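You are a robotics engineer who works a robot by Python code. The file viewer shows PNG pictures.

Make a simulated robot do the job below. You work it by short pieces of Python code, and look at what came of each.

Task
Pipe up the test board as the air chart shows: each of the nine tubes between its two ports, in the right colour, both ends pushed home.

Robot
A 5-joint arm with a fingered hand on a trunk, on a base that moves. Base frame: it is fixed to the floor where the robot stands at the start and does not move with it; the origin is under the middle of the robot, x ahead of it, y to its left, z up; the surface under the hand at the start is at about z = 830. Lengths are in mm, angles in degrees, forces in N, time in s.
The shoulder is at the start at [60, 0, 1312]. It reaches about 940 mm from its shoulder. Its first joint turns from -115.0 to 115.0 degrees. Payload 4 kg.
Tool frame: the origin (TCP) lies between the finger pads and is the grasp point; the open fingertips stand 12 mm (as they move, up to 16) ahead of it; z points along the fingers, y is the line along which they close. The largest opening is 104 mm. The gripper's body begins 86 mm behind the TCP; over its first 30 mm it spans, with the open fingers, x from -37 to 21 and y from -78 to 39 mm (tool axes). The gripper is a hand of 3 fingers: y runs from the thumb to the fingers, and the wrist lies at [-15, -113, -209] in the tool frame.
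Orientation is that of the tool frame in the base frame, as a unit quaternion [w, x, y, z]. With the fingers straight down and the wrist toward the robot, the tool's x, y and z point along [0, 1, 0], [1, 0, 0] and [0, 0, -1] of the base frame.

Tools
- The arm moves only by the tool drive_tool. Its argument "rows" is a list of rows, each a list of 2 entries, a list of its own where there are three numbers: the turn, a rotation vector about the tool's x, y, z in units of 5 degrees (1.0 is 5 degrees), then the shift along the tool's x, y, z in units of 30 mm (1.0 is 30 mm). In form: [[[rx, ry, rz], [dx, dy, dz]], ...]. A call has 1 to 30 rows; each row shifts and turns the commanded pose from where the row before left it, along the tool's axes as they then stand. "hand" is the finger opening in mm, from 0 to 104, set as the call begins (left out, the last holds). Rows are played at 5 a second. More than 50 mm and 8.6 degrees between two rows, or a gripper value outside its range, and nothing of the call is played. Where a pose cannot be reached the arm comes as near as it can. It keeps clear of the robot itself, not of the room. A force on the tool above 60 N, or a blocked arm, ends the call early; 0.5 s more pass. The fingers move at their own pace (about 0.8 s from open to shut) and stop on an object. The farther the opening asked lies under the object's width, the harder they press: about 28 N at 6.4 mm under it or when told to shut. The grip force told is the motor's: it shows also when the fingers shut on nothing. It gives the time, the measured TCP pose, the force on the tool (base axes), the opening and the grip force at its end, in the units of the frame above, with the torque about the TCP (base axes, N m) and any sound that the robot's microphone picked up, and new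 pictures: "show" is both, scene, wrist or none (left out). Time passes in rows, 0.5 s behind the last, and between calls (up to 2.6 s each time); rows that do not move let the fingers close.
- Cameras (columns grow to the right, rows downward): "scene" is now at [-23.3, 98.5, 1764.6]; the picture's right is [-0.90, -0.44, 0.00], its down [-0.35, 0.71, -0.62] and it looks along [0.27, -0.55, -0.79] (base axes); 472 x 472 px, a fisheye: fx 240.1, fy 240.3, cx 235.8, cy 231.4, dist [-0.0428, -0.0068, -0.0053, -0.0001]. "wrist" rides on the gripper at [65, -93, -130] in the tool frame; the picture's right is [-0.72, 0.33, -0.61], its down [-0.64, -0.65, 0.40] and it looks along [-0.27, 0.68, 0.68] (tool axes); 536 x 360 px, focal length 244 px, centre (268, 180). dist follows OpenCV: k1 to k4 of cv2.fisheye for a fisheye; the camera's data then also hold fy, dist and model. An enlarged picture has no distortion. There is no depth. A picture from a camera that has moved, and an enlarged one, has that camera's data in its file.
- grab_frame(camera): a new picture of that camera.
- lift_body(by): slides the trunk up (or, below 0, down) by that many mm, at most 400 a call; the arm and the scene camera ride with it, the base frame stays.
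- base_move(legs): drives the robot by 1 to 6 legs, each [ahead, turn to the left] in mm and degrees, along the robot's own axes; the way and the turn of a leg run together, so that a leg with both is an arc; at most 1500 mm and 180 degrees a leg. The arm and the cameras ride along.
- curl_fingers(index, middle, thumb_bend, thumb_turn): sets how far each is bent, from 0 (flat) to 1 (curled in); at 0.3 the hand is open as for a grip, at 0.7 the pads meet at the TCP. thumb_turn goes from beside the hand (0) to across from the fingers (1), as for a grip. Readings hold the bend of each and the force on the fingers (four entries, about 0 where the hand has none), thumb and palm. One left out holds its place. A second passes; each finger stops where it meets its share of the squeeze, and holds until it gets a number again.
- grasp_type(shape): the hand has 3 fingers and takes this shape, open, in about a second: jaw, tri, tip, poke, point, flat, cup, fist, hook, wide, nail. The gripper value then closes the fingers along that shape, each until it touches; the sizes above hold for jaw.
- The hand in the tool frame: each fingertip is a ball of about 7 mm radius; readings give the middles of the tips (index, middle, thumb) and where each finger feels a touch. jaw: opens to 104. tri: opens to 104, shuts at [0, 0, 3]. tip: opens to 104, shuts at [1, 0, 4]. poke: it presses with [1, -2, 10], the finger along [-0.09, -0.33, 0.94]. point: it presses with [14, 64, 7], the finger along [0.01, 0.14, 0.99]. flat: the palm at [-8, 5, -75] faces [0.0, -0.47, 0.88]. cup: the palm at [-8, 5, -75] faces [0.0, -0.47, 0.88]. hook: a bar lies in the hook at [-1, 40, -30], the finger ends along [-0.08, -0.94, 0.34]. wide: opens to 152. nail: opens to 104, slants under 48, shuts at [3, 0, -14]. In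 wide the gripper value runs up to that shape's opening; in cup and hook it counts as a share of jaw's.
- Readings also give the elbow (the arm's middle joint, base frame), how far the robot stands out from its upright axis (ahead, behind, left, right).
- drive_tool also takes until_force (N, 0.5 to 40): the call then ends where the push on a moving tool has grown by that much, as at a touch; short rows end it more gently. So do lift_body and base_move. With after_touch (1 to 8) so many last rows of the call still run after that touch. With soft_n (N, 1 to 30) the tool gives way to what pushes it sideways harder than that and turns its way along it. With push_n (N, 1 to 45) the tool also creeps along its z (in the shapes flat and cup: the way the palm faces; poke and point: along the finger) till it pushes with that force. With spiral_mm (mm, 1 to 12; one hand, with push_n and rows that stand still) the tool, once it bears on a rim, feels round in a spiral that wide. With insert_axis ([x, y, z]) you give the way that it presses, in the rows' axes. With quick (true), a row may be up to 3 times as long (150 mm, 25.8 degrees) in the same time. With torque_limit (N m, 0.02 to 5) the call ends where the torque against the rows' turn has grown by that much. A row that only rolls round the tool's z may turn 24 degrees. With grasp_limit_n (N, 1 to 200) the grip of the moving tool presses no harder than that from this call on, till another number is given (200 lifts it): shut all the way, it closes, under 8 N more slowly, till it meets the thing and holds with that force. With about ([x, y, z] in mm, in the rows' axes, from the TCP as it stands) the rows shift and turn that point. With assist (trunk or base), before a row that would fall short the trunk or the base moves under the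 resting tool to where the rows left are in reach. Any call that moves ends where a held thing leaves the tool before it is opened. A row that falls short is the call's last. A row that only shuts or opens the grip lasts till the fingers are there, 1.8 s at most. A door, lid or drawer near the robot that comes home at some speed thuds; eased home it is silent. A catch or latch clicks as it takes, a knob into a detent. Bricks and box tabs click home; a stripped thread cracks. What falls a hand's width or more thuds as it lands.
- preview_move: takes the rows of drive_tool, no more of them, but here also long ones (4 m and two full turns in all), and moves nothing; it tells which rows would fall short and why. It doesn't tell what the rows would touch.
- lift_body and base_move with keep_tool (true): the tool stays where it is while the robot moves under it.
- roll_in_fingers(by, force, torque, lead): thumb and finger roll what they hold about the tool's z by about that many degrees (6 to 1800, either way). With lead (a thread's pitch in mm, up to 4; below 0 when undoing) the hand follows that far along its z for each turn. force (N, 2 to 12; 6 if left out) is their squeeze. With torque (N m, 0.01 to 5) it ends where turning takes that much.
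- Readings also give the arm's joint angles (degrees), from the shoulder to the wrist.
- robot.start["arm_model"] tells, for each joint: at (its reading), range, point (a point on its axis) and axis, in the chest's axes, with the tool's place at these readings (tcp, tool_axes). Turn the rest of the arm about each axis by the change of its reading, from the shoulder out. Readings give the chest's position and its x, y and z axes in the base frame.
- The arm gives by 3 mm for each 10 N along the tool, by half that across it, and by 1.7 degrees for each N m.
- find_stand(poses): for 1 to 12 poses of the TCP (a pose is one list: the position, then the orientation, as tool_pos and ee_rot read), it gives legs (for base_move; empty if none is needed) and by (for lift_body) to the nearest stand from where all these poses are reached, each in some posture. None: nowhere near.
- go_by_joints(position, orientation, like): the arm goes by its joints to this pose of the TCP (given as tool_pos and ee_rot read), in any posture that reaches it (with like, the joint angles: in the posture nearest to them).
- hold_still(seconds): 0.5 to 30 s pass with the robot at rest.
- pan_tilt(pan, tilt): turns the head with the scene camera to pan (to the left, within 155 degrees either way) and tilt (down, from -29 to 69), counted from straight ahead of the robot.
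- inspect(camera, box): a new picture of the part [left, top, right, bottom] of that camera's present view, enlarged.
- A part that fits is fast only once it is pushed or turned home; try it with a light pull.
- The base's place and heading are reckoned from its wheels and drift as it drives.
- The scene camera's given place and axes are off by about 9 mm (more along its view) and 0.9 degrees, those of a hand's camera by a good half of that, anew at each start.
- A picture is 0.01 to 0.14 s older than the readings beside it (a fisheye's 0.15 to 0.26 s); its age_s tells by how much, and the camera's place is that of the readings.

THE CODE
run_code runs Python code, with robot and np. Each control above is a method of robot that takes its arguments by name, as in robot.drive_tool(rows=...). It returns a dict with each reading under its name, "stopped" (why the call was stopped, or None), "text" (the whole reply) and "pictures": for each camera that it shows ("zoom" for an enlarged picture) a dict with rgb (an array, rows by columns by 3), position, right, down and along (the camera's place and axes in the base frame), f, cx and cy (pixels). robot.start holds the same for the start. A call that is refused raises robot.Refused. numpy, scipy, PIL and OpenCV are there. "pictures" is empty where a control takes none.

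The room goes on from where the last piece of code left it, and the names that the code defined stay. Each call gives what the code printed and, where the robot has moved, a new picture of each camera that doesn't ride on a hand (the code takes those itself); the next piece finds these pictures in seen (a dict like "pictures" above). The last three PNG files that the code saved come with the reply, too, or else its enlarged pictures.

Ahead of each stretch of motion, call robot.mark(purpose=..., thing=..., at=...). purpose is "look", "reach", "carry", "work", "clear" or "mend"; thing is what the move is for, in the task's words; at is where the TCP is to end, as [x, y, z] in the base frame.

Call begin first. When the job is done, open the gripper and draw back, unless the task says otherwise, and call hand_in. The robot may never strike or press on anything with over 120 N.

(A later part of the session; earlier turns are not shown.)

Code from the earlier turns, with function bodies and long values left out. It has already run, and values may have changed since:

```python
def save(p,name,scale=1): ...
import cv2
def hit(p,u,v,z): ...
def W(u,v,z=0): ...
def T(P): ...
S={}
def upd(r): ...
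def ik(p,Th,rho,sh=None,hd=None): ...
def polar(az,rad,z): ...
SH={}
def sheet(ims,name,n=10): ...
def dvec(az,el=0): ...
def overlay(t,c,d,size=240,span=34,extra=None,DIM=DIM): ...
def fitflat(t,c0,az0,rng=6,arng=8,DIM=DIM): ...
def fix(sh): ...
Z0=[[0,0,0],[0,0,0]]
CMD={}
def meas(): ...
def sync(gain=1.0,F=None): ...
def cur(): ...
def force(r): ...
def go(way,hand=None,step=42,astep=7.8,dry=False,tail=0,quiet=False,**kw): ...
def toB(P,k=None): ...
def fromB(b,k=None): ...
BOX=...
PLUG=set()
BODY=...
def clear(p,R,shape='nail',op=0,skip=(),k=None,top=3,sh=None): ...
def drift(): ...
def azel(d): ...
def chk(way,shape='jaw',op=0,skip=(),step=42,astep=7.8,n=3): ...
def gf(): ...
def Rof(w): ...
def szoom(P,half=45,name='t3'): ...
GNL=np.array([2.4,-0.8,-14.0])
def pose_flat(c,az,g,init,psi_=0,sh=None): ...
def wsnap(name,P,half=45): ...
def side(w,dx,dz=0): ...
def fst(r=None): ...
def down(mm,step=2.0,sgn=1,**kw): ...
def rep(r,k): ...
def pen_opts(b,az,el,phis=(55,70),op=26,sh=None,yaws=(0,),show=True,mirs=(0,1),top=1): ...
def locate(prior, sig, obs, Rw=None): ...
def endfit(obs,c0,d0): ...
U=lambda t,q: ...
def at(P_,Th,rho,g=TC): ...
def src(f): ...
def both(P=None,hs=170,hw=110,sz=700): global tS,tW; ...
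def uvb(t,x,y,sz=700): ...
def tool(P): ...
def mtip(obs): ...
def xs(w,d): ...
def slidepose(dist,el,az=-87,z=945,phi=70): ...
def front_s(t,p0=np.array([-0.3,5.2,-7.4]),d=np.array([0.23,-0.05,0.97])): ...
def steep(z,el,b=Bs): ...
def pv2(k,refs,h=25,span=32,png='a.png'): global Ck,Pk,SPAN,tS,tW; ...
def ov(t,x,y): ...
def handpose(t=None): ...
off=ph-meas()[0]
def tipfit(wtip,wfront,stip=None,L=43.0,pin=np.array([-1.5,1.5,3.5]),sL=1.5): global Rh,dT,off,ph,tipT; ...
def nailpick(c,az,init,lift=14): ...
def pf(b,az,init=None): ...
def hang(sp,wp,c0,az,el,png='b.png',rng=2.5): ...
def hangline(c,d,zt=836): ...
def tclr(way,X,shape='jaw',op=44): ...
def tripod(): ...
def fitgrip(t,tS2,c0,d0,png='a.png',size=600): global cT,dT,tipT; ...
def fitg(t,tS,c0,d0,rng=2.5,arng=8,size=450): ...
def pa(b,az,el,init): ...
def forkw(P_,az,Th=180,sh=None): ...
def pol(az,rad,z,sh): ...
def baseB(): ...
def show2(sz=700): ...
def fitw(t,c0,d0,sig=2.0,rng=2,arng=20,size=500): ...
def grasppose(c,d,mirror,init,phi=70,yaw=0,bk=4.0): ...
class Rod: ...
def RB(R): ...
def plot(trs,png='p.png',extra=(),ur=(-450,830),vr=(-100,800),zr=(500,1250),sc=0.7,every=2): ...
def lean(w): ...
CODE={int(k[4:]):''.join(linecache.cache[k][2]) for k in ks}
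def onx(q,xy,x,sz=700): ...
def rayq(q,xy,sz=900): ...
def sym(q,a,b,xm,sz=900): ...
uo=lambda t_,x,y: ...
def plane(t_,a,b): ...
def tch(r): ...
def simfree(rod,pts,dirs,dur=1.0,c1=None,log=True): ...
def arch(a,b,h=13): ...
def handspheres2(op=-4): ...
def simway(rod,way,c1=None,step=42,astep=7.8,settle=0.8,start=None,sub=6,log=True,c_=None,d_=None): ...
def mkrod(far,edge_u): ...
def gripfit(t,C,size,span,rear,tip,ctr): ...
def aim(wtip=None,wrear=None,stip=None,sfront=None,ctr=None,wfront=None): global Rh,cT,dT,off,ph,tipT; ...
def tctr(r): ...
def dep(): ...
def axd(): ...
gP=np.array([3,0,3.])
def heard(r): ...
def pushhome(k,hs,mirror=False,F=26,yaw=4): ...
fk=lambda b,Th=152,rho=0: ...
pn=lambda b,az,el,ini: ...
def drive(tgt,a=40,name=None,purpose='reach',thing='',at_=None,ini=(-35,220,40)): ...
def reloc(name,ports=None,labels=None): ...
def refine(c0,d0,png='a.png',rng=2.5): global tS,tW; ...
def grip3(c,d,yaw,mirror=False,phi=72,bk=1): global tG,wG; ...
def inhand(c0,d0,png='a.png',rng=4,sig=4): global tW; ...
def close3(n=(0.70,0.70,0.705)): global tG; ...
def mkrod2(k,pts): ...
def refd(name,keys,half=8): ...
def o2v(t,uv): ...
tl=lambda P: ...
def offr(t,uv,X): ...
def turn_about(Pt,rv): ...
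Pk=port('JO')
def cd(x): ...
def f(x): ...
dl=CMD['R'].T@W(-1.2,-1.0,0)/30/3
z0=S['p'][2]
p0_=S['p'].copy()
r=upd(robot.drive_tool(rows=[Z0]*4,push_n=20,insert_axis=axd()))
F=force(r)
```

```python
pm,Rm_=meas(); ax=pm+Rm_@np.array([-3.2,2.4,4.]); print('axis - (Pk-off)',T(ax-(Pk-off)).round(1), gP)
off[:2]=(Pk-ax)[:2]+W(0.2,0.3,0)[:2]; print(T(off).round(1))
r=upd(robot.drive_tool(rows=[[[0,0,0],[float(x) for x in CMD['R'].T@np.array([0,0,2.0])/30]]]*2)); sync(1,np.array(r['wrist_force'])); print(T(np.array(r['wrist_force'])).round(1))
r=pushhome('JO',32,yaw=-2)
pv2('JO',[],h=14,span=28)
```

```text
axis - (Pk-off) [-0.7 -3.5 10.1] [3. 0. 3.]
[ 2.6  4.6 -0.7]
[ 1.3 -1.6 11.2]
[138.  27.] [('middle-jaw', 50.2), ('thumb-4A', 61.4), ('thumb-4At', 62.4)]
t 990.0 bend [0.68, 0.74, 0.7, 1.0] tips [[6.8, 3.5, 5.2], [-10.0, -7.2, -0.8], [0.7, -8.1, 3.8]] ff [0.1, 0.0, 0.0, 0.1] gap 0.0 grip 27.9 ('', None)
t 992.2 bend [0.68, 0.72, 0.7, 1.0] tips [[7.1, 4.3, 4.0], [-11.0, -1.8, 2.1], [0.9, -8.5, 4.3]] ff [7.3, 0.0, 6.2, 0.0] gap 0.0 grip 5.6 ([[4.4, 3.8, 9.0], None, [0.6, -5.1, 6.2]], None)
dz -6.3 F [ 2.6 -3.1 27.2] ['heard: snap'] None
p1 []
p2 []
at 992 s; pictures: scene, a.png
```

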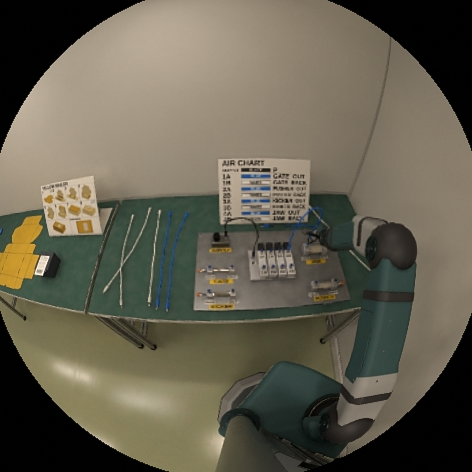

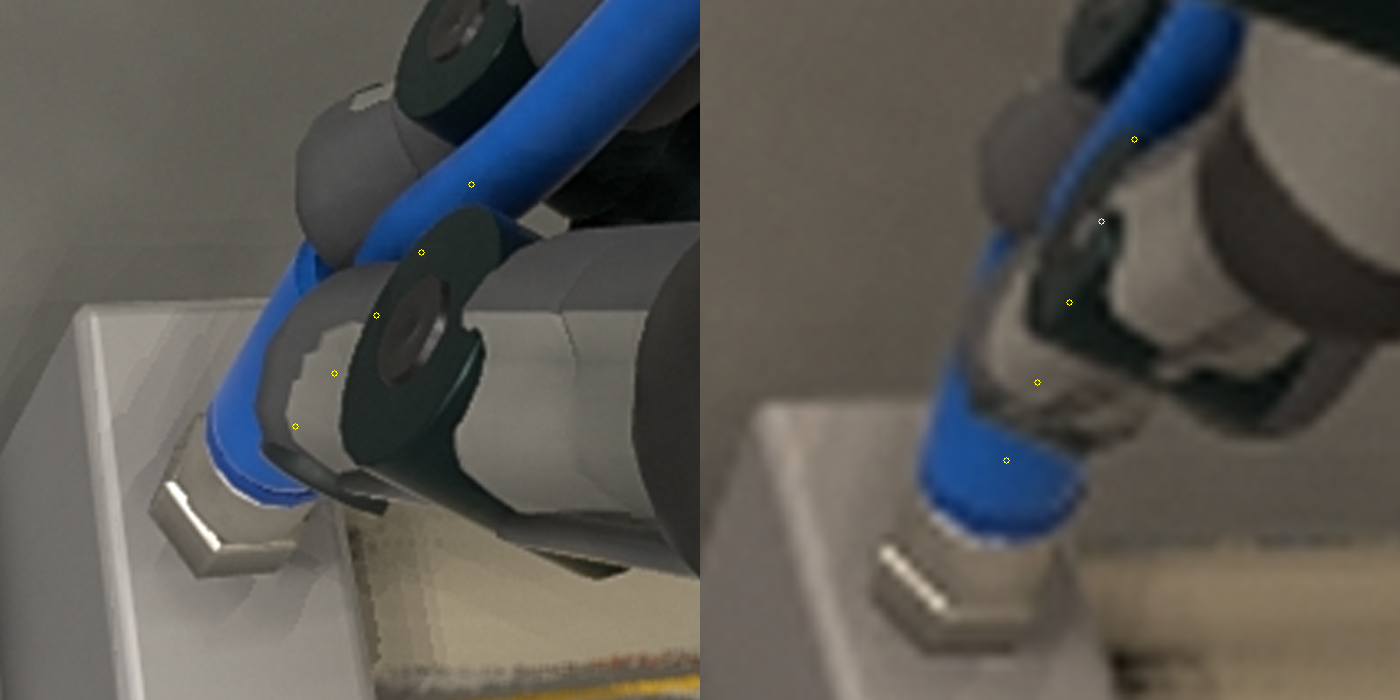

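```python
robot.mark(purpose='work',thing='blue tube at JAW OUT: light pull test',at=[float(x) for x in S['p']+[0,0,10]])
z0=S['p'][2]
r=down(-20,4,tail=1); print(S['p'][2]-z0,T(force(r)).round(1),r['stopped']); fst(r)
if force(r)[2]>-3.5:
    r=down(-8,2,until_force=4); print(S['p'][2]-z0,T(force(r)).round(1),r['stopped']); fst(r)
pv2('JO',[],h=14,span=28)
```

```text
6.100000000000023 [ 0.2 -0.5 -0.4] None
t 993.9 bend [0.67, 0.72, 0.7, 1.0] tips [[6.7, 5.4, 5.1], [-11.4, -1.9, 2.9], [0.9, -8.5, 4.3]] ff [0.1, 0.0, 0.1, 0.0] gap 0.0 grip 10.5 ('', None)
6.399999999999977 [-1.7 -2.1 -4.2] stopped in row 3: the force on the tool changed by as much as was asked; the commanded pose now lies on the row's line, as far along as the tool got
t 995.3 bend [0.68, 0.73, 0.7, 1.0] tips [[5.8, 5.5, 5.3], [-9.8, -5.1, 0.9], [0.9, -8.3, 4.0]] ff [0.0, 0.0, 0.0, 0.0] gap 0.0 grip 21.1 ('', "stopped in row 3: the force on the tool changed by as much as was asked; the commanded pose now lies on the row's line, as far along as the tool got")
p1 []
p2 []
at 995 s; pictures: scene, a.png
```

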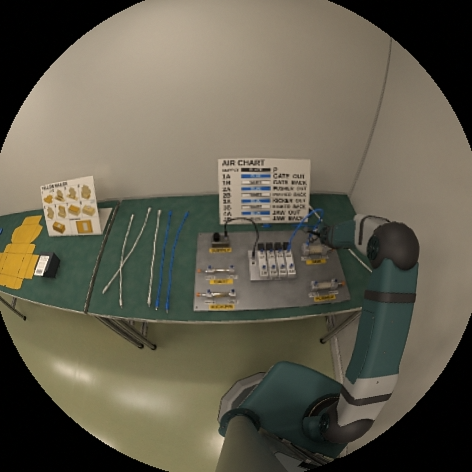

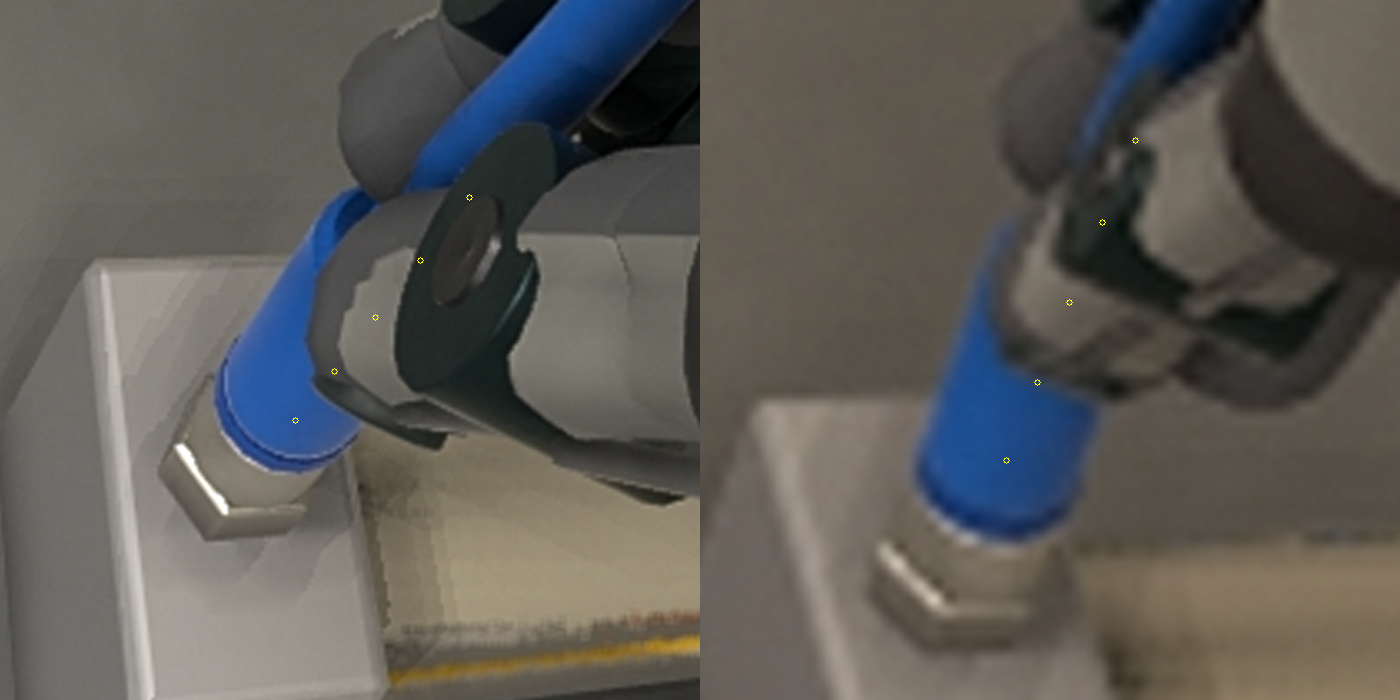

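```python
PLUG.add('JO')
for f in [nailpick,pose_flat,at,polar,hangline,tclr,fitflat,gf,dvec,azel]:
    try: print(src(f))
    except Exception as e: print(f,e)
print([ (k,len(v)) for k,v in CODE.items() if k>225])
```

```text
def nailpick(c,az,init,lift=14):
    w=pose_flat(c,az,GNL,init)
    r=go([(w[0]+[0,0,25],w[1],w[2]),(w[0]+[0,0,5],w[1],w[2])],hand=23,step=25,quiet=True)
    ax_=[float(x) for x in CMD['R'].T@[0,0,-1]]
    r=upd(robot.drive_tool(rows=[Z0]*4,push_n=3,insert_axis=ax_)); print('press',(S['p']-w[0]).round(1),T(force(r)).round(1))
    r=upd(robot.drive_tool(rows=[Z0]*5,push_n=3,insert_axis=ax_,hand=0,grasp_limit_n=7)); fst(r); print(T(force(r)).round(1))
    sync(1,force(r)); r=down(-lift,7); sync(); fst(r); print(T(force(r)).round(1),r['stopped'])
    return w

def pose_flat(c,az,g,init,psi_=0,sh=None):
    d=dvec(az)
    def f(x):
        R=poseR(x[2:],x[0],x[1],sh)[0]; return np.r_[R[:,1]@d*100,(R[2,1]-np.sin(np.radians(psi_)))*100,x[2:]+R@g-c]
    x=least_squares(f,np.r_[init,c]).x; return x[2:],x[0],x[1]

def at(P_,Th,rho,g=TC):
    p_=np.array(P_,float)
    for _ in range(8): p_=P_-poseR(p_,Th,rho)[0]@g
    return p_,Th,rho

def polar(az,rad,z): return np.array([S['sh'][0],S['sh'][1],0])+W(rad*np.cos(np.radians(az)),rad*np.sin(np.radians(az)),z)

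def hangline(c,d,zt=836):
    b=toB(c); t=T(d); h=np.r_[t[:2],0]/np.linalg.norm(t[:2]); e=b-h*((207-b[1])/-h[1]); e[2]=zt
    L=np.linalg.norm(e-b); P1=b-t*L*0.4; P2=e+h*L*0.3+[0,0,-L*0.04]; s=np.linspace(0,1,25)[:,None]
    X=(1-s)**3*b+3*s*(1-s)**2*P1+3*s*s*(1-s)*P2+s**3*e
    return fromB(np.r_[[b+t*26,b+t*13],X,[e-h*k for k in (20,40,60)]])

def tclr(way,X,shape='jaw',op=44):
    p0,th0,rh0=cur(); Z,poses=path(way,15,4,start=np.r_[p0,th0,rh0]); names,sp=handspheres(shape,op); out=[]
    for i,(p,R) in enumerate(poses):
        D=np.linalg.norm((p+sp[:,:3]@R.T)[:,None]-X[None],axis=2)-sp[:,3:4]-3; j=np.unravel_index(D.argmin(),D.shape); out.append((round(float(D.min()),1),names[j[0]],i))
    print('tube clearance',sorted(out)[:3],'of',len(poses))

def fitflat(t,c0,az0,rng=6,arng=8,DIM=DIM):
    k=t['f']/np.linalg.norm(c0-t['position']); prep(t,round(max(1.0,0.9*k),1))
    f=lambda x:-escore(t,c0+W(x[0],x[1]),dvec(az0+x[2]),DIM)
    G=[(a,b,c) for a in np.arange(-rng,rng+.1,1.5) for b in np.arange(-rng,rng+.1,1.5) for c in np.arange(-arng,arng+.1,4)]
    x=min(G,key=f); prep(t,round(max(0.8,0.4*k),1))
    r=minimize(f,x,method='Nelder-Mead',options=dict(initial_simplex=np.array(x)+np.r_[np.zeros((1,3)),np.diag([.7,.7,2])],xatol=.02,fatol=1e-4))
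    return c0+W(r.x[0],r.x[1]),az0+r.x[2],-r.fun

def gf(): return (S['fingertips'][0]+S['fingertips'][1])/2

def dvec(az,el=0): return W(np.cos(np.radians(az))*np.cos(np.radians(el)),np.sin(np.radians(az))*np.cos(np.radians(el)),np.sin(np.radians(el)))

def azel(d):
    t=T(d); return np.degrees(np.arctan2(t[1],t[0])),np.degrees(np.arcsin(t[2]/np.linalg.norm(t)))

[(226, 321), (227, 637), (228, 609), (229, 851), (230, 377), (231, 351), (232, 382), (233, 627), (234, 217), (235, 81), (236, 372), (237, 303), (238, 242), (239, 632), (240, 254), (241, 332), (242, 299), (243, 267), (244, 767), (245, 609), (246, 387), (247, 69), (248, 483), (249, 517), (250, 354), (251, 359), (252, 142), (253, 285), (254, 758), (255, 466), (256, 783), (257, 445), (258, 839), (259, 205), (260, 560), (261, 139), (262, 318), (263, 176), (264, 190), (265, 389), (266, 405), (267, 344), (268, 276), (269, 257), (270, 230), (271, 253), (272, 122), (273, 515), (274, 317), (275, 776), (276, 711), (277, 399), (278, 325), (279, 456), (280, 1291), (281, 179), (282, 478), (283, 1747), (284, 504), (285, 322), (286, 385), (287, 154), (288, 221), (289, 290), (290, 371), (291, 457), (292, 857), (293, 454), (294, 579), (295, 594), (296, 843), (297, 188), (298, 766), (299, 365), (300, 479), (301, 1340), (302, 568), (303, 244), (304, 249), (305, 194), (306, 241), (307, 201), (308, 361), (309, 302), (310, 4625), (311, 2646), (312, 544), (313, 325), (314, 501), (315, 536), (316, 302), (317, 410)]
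at 995 s; pictures: none, as the robot has not moved
```

```python
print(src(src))
print(src.__code__.co_filename, go.__code__.co_filename, turn_about.__code__.co_filename, pushhome.__code__.co_filename, hang.__code__.co_filename)
def _t(): pass
print(_t.__code__.co_filename)
for k in (316,317): print(CODE[k][:500])
```

```text
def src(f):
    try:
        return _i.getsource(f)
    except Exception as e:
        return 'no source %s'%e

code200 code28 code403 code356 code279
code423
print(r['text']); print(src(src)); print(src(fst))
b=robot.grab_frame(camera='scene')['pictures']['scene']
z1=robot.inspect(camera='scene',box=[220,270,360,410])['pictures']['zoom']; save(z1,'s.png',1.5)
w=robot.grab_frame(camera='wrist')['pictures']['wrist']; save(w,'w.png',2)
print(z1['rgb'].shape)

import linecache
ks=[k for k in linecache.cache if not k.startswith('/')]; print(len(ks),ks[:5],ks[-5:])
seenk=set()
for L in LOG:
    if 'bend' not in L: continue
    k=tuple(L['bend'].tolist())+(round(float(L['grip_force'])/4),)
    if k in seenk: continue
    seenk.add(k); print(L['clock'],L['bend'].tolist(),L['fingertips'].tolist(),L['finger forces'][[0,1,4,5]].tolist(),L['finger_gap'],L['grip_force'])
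at 995 s; pictures: none, as the robot has not moved
```

```python
import linecache
def recode():
    for k in list(linecache.cache):
        if k.startswith('code'):
            try: CODE[int(k[4:])]=''.join(linecache.cache[k][2])
            except Exception as e: pass
recode(); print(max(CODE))
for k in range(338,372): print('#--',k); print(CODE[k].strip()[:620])
```

```text
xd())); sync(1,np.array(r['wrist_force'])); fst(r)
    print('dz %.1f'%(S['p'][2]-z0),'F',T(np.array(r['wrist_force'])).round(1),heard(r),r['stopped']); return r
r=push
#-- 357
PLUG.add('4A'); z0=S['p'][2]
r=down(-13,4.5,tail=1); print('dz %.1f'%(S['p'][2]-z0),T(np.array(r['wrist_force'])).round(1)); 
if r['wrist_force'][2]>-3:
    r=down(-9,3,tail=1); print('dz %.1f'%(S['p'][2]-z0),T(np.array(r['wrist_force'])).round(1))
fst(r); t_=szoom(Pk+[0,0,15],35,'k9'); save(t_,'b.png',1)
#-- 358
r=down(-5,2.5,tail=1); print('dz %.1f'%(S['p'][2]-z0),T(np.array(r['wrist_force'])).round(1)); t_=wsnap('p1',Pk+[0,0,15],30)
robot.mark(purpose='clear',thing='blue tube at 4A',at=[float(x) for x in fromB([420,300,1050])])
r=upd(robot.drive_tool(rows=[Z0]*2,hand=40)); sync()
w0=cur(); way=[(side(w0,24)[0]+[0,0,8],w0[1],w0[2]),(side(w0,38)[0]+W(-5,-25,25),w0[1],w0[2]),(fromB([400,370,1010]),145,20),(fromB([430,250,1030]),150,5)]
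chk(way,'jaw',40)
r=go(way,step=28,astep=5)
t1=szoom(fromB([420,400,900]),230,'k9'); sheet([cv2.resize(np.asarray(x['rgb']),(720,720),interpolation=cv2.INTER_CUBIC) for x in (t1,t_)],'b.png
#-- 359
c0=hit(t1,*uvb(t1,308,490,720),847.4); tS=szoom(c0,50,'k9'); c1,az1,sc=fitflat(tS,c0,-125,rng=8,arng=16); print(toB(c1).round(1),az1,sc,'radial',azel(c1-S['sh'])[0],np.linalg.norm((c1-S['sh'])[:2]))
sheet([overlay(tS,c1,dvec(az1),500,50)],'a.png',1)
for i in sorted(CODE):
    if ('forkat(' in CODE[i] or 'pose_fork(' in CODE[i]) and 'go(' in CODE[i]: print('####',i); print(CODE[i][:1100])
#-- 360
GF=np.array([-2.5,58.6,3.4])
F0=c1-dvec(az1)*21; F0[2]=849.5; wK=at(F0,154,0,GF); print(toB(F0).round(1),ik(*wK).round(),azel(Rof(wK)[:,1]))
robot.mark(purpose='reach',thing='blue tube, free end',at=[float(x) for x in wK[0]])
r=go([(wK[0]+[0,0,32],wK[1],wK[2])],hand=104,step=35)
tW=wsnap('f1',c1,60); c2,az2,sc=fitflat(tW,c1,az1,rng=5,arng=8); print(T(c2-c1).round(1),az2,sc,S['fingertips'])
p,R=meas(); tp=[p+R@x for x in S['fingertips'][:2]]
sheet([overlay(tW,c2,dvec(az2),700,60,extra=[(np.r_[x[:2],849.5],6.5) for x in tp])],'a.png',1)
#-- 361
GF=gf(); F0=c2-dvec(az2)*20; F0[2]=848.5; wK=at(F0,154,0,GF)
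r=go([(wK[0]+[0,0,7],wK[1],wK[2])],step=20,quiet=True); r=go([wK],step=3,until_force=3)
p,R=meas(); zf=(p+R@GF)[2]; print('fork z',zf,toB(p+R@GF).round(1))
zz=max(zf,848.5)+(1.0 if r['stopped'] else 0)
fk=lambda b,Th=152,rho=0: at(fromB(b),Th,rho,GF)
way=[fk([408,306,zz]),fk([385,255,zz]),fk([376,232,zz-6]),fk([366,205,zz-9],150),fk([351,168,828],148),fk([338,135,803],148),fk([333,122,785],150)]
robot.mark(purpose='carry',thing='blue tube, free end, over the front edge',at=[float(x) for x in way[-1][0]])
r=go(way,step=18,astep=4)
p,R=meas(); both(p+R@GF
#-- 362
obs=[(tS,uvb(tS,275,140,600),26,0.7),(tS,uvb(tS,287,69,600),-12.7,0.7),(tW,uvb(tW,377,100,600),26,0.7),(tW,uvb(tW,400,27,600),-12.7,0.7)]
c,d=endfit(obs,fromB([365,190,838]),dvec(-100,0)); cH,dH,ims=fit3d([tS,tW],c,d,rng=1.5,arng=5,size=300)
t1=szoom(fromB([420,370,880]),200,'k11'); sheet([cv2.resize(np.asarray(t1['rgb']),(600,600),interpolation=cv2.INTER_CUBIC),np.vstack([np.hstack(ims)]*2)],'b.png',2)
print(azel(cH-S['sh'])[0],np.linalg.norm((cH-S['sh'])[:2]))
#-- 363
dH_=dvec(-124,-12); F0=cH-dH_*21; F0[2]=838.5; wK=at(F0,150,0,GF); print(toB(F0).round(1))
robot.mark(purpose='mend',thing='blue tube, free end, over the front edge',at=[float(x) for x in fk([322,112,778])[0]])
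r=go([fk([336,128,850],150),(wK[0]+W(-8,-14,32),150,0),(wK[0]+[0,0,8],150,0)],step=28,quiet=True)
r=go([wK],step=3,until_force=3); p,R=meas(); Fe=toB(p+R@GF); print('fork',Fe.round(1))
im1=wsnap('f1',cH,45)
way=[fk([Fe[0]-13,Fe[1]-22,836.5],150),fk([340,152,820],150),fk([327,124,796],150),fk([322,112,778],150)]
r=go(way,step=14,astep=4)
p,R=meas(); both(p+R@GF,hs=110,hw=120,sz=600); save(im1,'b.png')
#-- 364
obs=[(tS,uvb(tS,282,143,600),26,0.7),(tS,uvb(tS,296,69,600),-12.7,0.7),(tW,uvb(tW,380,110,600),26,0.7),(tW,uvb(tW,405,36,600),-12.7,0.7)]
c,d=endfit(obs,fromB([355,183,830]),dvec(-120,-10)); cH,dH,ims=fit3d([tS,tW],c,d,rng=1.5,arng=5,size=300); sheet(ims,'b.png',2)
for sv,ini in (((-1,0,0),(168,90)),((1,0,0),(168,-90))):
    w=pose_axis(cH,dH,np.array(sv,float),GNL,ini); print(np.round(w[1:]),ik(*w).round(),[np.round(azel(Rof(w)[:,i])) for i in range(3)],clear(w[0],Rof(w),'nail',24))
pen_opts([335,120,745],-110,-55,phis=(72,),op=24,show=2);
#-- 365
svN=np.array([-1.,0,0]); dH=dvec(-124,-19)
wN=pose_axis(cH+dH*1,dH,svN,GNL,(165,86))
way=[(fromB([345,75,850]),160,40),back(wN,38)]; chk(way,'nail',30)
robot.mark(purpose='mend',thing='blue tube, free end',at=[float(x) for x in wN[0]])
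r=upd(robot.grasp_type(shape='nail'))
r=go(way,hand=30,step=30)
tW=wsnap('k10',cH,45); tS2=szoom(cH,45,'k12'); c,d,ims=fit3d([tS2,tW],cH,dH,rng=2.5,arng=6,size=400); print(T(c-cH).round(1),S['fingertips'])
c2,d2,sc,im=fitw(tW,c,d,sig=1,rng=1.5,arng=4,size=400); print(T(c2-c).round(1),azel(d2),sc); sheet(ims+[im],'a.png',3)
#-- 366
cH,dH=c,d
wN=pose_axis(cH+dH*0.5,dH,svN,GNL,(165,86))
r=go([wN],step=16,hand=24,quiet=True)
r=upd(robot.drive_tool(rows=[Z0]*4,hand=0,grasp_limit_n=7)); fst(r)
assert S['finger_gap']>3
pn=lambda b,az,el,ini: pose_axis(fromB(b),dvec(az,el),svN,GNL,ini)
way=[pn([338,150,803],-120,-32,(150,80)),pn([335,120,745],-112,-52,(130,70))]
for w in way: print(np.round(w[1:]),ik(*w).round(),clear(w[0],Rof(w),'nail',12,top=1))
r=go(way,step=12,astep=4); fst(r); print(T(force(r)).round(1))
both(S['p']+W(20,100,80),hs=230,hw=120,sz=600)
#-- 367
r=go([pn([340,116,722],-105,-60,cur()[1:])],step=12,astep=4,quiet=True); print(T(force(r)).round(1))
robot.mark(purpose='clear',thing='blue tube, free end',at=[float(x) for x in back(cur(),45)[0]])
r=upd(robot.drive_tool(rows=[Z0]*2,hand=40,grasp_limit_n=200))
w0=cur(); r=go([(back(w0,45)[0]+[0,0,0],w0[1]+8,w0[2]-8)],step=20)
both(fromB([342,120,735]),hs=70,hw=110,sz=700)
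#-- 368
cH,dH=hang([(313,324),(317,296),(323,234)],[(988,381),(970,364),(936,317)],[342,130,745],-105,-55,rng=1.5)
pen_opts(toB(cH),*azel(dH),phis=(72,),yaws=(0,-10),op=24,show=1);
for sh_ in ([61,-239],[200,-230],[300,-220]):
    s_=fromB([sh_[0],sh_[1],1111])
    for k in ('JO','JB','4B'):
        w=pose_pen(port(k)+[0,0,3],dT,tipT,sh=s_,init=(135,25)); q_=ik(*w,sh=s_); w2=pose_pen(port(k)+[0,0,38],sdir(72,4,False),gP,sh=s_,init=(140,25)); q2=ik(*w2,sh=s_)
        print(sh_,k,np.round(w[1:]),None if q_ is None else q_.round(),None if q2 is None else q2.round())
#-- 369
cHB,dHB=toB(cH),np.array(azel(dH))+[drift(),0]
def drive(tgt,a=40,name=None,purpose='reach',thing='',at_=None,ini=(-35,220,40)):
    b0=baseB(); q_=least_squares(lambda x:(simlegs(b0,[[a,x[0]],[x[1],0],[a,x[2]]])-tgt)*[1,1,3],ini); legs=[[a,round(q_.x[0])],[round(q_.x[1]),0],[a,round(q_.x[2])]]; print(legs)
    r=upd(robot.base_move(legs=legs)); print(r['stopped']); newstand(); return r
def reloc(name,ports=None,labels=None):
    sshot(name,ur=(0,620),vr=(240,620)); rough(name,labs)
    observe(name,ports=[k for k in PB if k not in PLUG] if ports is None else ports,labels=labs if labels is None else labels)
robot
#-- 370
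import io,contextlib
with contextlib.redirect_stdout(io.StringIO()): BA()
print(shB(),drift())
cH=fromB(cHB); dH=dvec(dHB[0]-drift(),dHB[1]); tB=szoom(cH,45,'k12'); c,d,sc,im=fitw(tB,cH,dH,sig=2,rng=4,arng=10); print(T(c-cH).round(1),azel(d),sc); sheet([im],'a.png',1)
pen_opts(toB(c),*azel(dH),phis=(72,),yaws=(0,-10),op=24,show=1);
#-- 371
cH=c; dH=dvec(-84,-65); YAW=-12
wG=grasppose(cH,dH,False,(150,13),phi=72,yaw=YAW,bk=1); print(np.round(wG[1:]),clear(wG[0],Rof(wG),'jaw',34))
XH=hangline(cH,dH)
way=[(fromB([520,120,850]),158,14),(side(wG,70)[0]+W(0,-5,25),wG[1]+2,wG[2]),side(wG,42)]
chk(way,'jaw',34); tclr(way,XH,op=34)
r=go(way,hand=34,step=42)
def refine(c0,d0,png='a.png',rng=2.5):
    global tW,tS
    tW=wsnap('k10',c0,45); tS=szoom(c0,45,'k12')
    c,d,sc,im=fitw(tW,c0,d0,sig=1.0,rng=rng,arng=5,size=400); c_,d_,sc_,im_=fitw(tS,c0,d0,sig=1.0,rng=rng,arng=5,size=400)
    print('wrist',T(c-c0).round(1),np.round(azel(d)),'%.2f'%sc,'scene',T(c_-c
at 995 s; pictures: none, as the robot has not moved
```

```python
for k in range(341,356): print('#--',k); print(CODE[k].strip()[:800])
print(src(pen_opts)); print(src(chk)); print(BODY[0][0],[ (n,np.round(np.array(l)[[0,-1]],0).tolist()) for n,l in BODY])
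t1=szoom(fromB([560,450,880]),330,'k9'); save(t1,'s.png',2)
```

```text
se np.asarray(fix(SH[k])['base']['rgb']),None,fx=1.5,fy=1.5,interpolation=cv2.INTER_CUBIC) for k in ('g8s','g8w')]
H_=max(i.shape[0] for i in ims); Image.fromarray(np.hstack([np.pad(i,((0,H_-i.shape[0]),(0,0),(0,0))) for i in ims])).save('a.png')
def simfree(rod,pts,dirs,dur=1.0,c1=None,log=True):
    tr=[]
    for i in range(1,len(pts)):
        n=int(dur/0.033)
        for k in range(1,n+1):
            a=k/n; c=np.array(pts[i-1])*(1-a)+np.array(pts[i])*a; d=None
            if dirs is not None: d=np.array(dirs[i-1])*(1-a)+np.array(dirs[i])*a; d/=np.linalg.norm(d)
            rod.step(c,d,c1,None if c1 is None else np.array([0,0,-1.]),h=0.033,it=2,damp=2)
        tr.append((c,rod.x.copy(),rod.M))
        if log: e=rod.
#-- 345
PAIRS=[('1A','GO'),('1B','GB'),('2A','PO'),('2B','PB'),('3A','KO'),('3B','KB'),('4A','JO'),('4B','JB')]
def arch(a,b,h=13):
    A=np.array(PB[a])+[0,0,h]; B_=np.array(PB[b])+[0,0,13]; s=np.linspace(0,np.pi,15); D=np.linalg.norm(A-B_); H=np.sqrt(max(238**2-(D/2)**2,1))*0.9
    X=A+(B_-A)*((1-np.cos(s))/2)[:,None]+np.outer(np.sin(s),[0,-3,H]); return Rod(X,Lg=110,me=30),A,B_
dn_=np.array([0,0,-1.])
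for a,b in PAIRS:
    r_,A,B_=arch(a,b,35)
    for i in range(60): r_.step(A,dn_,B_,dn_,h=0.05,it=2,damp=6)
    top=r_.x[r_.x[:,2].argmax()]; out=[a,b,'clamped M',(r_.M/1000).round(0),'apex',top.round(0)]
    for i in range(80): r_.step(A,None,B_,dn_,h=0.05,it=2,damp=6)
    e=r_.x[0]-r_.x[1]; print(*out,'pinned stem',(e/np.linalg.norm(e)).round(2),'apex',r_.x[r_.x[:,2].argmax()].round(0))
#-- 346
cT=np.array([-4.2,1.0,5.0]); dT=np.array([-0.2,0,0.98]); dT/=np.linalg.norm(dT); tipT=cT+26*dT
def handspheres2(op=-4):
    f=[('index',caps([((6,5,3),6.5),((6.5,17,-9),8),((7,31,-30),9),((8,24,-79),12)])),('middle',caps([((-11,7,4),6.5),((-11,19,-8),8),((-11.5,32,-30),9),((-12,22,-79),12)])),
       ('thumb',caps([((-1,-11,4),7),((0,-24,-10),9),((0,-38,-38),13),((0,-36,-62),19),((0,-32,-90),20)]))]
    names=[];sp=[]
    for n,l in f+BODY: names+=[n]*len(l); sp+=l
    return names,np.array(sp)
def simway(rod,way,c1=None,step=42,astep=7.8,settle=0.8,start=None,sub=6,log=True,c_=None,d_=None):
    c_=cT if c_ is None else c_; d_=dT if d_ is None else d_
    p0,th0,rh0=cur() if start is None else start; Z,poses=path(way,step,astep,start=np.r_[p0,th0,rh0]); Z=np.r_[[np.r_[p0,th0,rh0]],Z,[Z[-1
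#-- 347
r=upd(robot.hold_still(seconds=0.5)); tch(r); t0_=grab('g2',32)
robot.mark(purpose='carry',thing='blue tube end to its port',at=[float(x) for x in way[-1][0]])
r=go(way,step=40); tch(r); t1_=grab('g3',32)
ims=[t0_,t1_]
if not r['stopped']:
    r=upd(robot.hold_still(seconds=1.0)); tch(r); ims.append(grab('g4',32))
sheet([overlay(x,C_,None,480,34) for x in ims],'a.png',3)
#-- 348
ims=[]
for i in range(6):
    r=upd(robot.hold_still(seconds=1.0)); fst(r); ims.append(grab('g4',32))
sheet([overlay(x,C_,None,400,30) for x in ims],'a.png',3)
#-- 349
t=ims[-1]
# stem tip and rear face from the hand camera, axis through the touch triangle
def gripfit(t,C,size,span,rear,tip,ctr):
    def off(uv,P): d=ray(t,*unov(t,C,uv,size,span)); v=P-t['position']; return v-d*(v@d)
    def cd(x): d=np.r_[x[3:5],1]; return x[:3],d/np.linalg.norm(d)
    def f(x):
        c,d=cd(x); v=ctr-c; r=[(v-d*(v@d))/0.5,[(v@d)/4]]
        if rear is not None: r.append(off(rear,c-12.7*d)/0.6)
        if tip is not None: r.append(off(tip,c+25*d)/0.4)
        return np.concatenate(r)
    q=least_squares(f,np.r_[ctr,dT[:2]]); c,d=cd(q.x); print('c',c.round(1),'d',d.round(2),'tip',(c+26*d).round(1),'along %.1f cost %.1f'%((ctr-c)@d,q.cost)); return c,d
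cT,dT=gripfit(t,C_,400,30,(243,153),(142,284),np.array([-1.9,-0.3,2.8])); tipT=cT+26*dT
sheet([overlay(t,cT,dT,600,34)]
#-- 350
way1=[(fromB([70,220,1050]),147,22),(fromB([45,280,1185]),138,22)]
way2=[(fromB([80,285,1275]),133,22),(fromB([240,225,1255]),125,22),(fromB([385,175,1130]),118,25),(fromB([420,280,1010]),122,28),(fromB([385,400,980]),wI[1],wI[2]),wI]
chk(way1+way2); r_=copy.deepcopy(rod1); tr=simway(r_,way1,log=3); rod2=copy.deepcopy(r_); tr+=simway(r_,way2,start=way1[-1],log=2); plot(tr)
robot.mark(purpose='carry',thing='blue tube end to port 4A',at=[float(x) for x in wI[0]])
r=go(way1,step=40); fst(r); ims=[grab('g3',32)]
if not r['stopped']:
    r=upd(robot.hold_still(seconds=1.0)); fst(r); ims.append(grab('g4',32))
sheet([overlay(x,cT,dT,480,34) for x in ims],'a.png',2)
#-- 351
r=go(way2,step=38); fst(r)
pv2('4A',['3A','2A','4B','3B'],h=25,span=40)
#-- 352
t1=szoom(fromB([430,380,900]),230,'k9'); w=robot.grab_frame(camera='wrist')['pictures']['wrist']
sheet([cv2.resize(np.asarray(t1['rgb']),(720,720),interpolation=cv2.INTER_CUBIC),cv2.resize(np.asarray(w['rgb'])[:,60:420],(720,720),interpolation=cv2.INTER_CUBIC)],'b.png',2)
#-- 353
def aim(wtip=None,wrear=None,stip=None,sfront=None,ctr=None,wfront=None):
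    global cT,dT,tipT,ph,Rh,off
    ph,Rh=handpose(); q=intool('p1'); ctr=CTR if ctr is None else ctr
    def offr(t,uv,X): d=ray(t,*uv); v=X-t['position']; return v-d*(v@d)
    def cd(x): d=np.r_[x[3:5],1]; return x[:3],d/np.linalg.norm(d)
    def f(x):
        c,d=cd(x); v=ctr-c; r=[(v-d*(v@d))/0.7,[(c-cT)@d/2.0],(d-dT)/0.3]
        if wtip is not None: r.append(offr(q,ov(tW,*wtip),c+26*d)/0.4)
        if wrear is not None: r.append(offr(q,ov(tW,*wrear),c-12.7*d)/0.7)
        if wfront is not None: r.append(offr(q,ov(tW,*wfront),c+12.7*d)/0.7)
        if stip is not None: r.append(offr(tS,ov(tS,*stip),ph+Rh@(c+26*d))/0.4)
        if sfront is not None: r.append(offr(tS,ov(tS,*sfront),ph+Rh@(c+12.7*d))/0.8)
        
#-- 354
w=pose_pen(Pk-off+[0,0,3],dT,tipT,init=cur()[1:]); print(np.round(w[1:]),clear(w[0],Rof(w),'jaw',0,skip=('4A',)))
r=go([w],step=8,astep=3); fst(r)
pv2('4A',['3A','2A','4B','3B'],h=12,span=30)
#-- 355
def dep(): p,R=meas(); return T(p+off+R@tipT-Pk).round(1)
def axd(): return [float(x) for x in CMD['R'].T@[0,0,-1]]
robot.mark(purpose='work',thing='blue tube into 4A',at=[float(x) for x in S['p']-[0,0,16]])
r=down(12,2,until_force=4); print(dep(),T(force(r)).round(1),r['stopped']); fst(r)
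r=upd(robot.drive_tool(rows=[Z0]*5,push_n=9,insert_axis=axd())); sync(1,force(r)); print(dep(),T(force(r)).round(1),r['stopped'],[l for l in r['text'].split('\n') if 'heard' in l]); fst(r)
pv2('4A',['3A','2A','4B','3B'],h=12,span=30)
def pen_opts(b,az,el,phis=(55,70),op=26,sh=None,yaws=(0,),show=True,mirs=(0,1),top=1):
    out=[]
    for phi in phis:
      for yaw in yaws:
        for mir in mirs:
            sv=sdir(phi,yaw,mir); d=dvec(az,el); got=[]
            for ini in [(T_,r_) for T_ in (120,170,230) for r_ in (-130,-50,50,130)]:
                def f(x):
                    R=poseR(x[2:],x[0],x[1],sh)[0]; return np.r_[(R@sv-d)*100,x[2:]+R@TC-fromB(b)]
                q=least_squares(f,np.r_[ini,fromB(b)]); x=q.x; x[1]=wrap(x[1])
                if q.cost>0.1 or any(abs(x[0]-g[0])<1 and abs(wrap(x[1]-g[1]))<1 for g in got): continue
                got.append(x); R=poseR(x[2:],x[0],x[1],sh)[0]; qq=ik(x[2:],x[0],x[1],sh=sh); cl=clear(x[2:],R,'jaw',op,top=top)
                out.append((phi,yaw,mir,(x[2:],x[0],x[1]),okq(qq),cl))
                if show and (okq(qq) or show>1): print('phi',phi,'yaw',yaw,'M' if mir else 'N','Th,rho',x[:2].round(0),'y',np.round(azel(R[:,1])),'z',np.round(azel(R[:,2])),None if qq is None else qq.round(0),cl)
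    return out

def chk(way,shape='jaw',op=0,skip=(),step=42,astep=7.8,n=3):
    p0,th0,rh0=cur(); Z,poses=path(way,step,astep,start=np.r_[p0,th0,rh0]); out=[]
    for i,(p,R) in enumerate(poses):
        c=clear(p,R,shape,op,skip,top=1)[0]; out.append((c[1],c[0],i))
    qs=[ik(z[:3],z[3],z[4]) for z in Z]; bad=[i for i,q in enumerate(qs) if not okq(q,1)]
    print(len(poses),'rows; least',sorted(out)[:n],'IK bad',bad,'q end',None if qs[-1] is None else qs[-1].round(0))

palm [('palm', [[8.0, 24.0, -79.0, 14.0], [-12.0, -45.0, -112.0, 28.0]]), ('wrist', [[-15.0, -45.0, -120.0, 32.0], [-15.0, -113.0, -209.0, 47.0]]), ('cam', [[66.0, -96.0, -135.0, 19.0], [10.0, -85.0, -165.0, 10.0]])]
at 995 s; pictures: s.png
```

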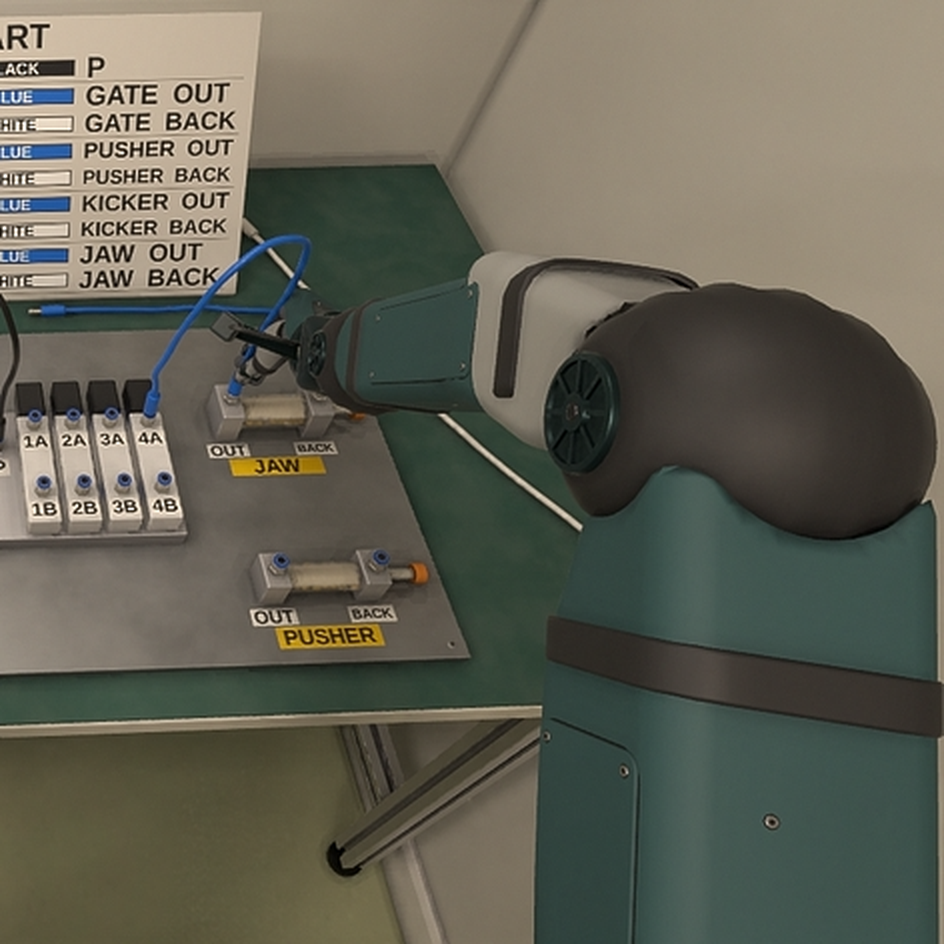

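```python
c0=fromB([765,358,837.5])
for a in (-65,-57,-72):
    wF=pose_flat(c0,a-drift(),GNL,(143,-20)); print(a,np.round(wF[1:]),ik(*wF).round(),[np.round(azel(Rof(wF)[:,i])) for i in range(3)],clear(wF[0],Rof(wF),'nail',23,top=4))
print(drift(), azel(c0-S['sh']))
wF=pose_flat(c0,-62-drift(),GNL,(143,-20))
w0=cur(); way1=[(side(w0,24)[0]+[0,0,6],w0[1],w0[2]),(side(w0,42)[0]+W(0,-25,22),w0[1],w0[2]),(fromB([590,400,985]),143,10)]
chk(way1,'jaw',40,skip=('JO',))
```

```text
-65 [139.  31.] [  0.  66.  84. -11.  31.] [array([112.,  20.]), array([22., -0.]), array([112., -70.])] [('index-table', -1.7), ('index-wallR', 5.1), ('thumb-board', 106.2), ('cam-pusher', 111.4)]
-57 [141.  21.] [-0. 66. 82. -7. 21.] [array([120.,  13.]), array([30.,  0.]), array([120., -77.])] [('index-table', -1.8), ('index-wallR', 9.5), ('cam-pusher', 105.9), ('thumb-board', 109.1)]
-72 [135.  40.] [  0.  66.  87. -18.  40.] [array([105.,  27.]), array([15., -0.]), array([105., -63.])] [('index-table', -1.6), ('index-wallR', 2.7), ('thumb-board', 103.8), ('cam-pusher', 114.3)]
3.1629797069209307 (np.float64(48.63842274260047), np.float64(-28.321105970786544))
6 rows; least [(44.2, 'middle-JB', 0), (45.4, 'middle-JB', 1), (65.4, 'middle-JB', 2)] IK bad [] q end [-16.  39. 100.   3.  10.]
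at 995 s; pictures: none, as the robot has not moved
```

```python
robot.mark(purpose='clear',thing='blue tube at JAW OUT',at=[float(x) for x in way1[-1][0]])
r=upd(robot.drive_tool(rows=[Z0]*2,hand=40)); sync()
r=go(way1,step=28,astep=6,tail=0,quiet=True); print(r['stopped'])
wF=pose_flat(c0,-57-drift(),GNL,(143,20))
robot.mark(purpose='reach',thing='white tube for 4B-JAW BACK',at=[float(x) for x in wF[0]])
r=upd(robot.grasp_type(shape='nail'))
way=[(wF[0]+W(-22,-12,70),wF[1],wF[2])]; chk(way,'nail',24)
r=go(way,hand=24)
tW=wsnap('f1',c0,70)
c1,az1,sc=fitflat(tW,c0,-68,rng=15,arng=12); print(toB(c1).round(1),az1,sc)
w=robot.grab_frame(camera='wrist')['pictures']['wrist']; save(w,'w.png',1.6)
t1=szoom(fromB([430,480,960]),200,'k9')
sheet([overlay(tW,c1,dvec(az1),600,60),cv2.resize(np.asarray(t1['rgb']),(600,600))],'a.png',2)
```

```text
None
6 rows; least [(30.6, 'palm-wallR', 5), (45.7, 'palm-wallR', 4), (76.3, 'palm-wallR', 3)] IK bad [] q end [-1. 54. 93. -6. 21.]
t 1001.6 uvz [773.6 309.8 894. ] Th 141.1 rho 20.7 off -0.06 F [0.5 0.8 0.1] gap 26.9 grip 5.9 sh [ 352. -184. 1200.] hd 46.3 q [-0.9 53.7 93.1 -5.7 20.7] None
  err [-1.2 -0.5  0.4] 0.31 deg ff [0.1 0.  0.  0.  0.  0.1] 
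[772.5 350.4 837.5] -61.01796137923384 0.7802755503366282
at 1002 s; pictures: scene, w.png, a.png
```

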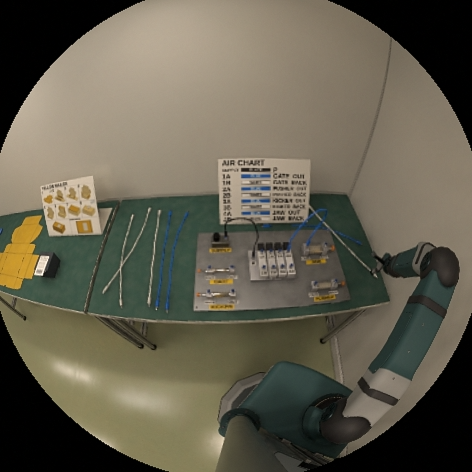

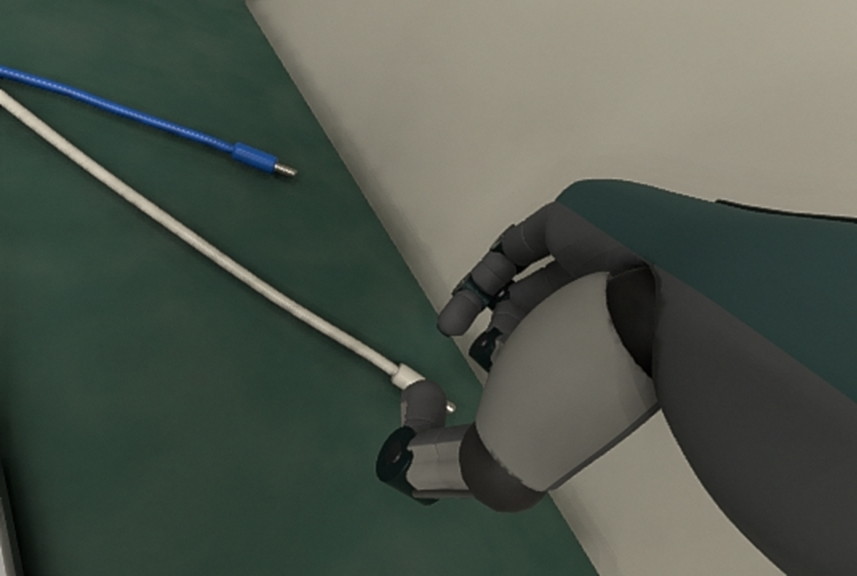

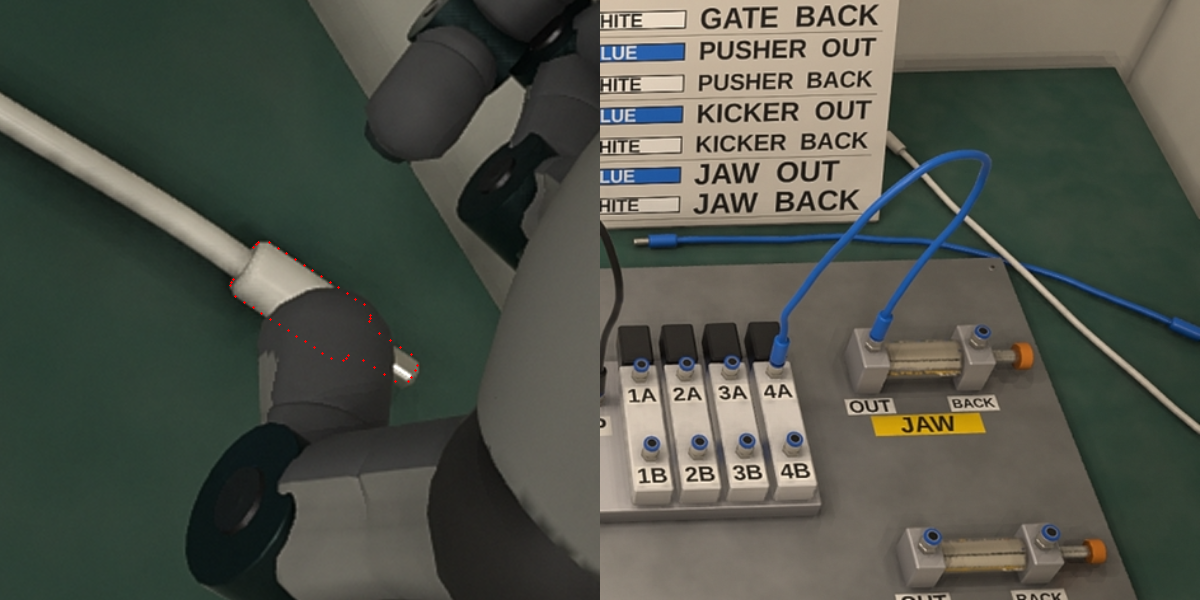

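```python
Wp=fix(SH['f1'])['base']
for q_ in [(245,0),(440,325),(598,576)]: print('table edge',toB(hit(Wp,q_[0]/1.6,q_[1]/1.6,831.5)).round(1))
print('R1 end',toB(hit(Wp,255/1.6,157/1.6,837.5)).round(1))
tA=szoom(fromB([820,200,40]),160,'k9'); tB=szoom(fromB([820,870,870]),90,'k12')
ex=[(fromB([u,v,0]),1) for u in (810,830,850) for v in (100,200,300)]
ex2=[(fromB([u,880,z]),0.7) for u in (810,830,850) for z in (840,880,920)]
sheet([overlay(tA,fromB([820,200,40]),None,700,150,extra=ex),overlay(tB,fromB([820,870,870]),None,700,85,extra=ex2)],'a.png',2)
```

```text
table edge [821.  746.3 831.5]
table edge [815.7 378.5 831.5]
table edge [817.8 213.5 831.5]
R1 end [750.5 532.  837.5]
at 1002 s; pictures: a.png
```

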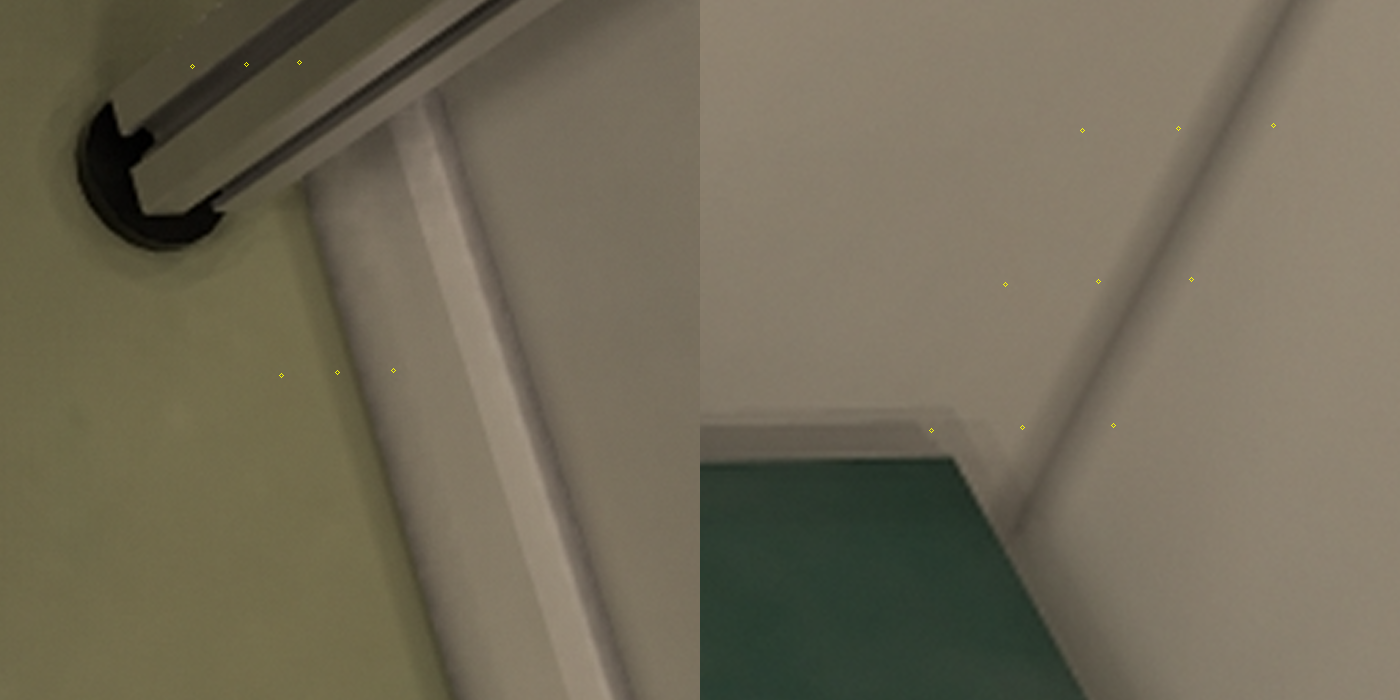

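```python
BOX['wallR']=(842,900,-500,900,0,2000)
for b,az,el in (([690,105,700],-95,-65),([640,105,700],-100,-65)):
    print(b); pen_opts(b,az,el,phis=(70,),yaws=(0,-10),op=30,show=2,mirs=(0,))
wF=nailpick(c1-dvec(az1)*1.0,-61,cur()[1:])
both(S['p'],hs=60,hw=45,sz=500)
```

```text
[690, 105, 700]
phi 70 yaw 0 N Th,rho [ 237. -122.] y [178.   2.] z [-93. -45.] None [('wrist-table', -63.3)]
phi 70 yaw 0 N Th,rho [159.   1.] y [ 33. -16.] z [-149.  -74.] [ 12.  69. 108. -18.   1.] [('palm-table', 52.2)]
phi 70 yaw 0 N Th,rho [519.   1.] y [ 33. -16.] z [-149.  -74.] [ 12.  69. 108. 342.   1.] [('palm-table', 52.2)]
phi 70 yaw -10 N Th,rho [ 247. -132.] y [-177.   15.] z [-101.  -43.] None [('wrist-table', -62.1)]
phi 70 yaw -10 N Th,rho [149.   1.] y [34. -6.] z [-150.  -84.] [ 12.  70. 113. -35.   1.] [('palm-table', 59.9)]
[640, 105, 700]
phi 70 yaw 0 N Th,rho [ 240. -128.] y [-174.    7.] z [-91. -46.] None [('wrist-table', -69.9)]
phi 70 yaw 0 N Th,rho [161.   6.] y [ 33. -18.] z [-154.  -72.] [  8.  68. 114. -21.   6.] [('palm-table', 52.5)]
phi 70 yaw -10 N Th,rho [ 250. -136.] y [-171.   20.] z [-100.  -43.] None [('wrist-table', -75.6)]
phi 70 yaw -10 N Th,rho [151.   4.] y [35. -8.] z [-162.  -82.] [  8.  70. 119. -38.   4.] [('palm-table', 59.9)]
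press [-1.3 -0.8  0.1] [-0.2 -0.1  0.3]
t 1006.0 bend [0.75, 0.99, 0.5, 1.0] tips [[4.2, 9.1, -14.3], [-8.7, -3.7, -55.7], [2.8, -13.1, -16.0]] ff [6.7, 0.1, 8.3, 0.1] gap 7.0 grip 6.7 ([[2.7, 5.1, -13.6], None, [1.8, -7.0, -13.2]], None)
[-0.1  0.   2.3]
t 1006.8 bend [0.75, 1.0, 0.5, 1.0] tips [[4.2, 9.1, -14.3], [-7.3, -3.1, -57.9], [3.1, -13.0, -15.2]] ff [5.7, 0.1, 5.4, 0.1] gap 6.3 grip 7.0 ([[3.4, 4.8, -13.7], None, [1.6, -7.5, -13.6]], None)
[-0.1  0.9  0.5] None
at 1007 s; pictures: scene, a.png
```

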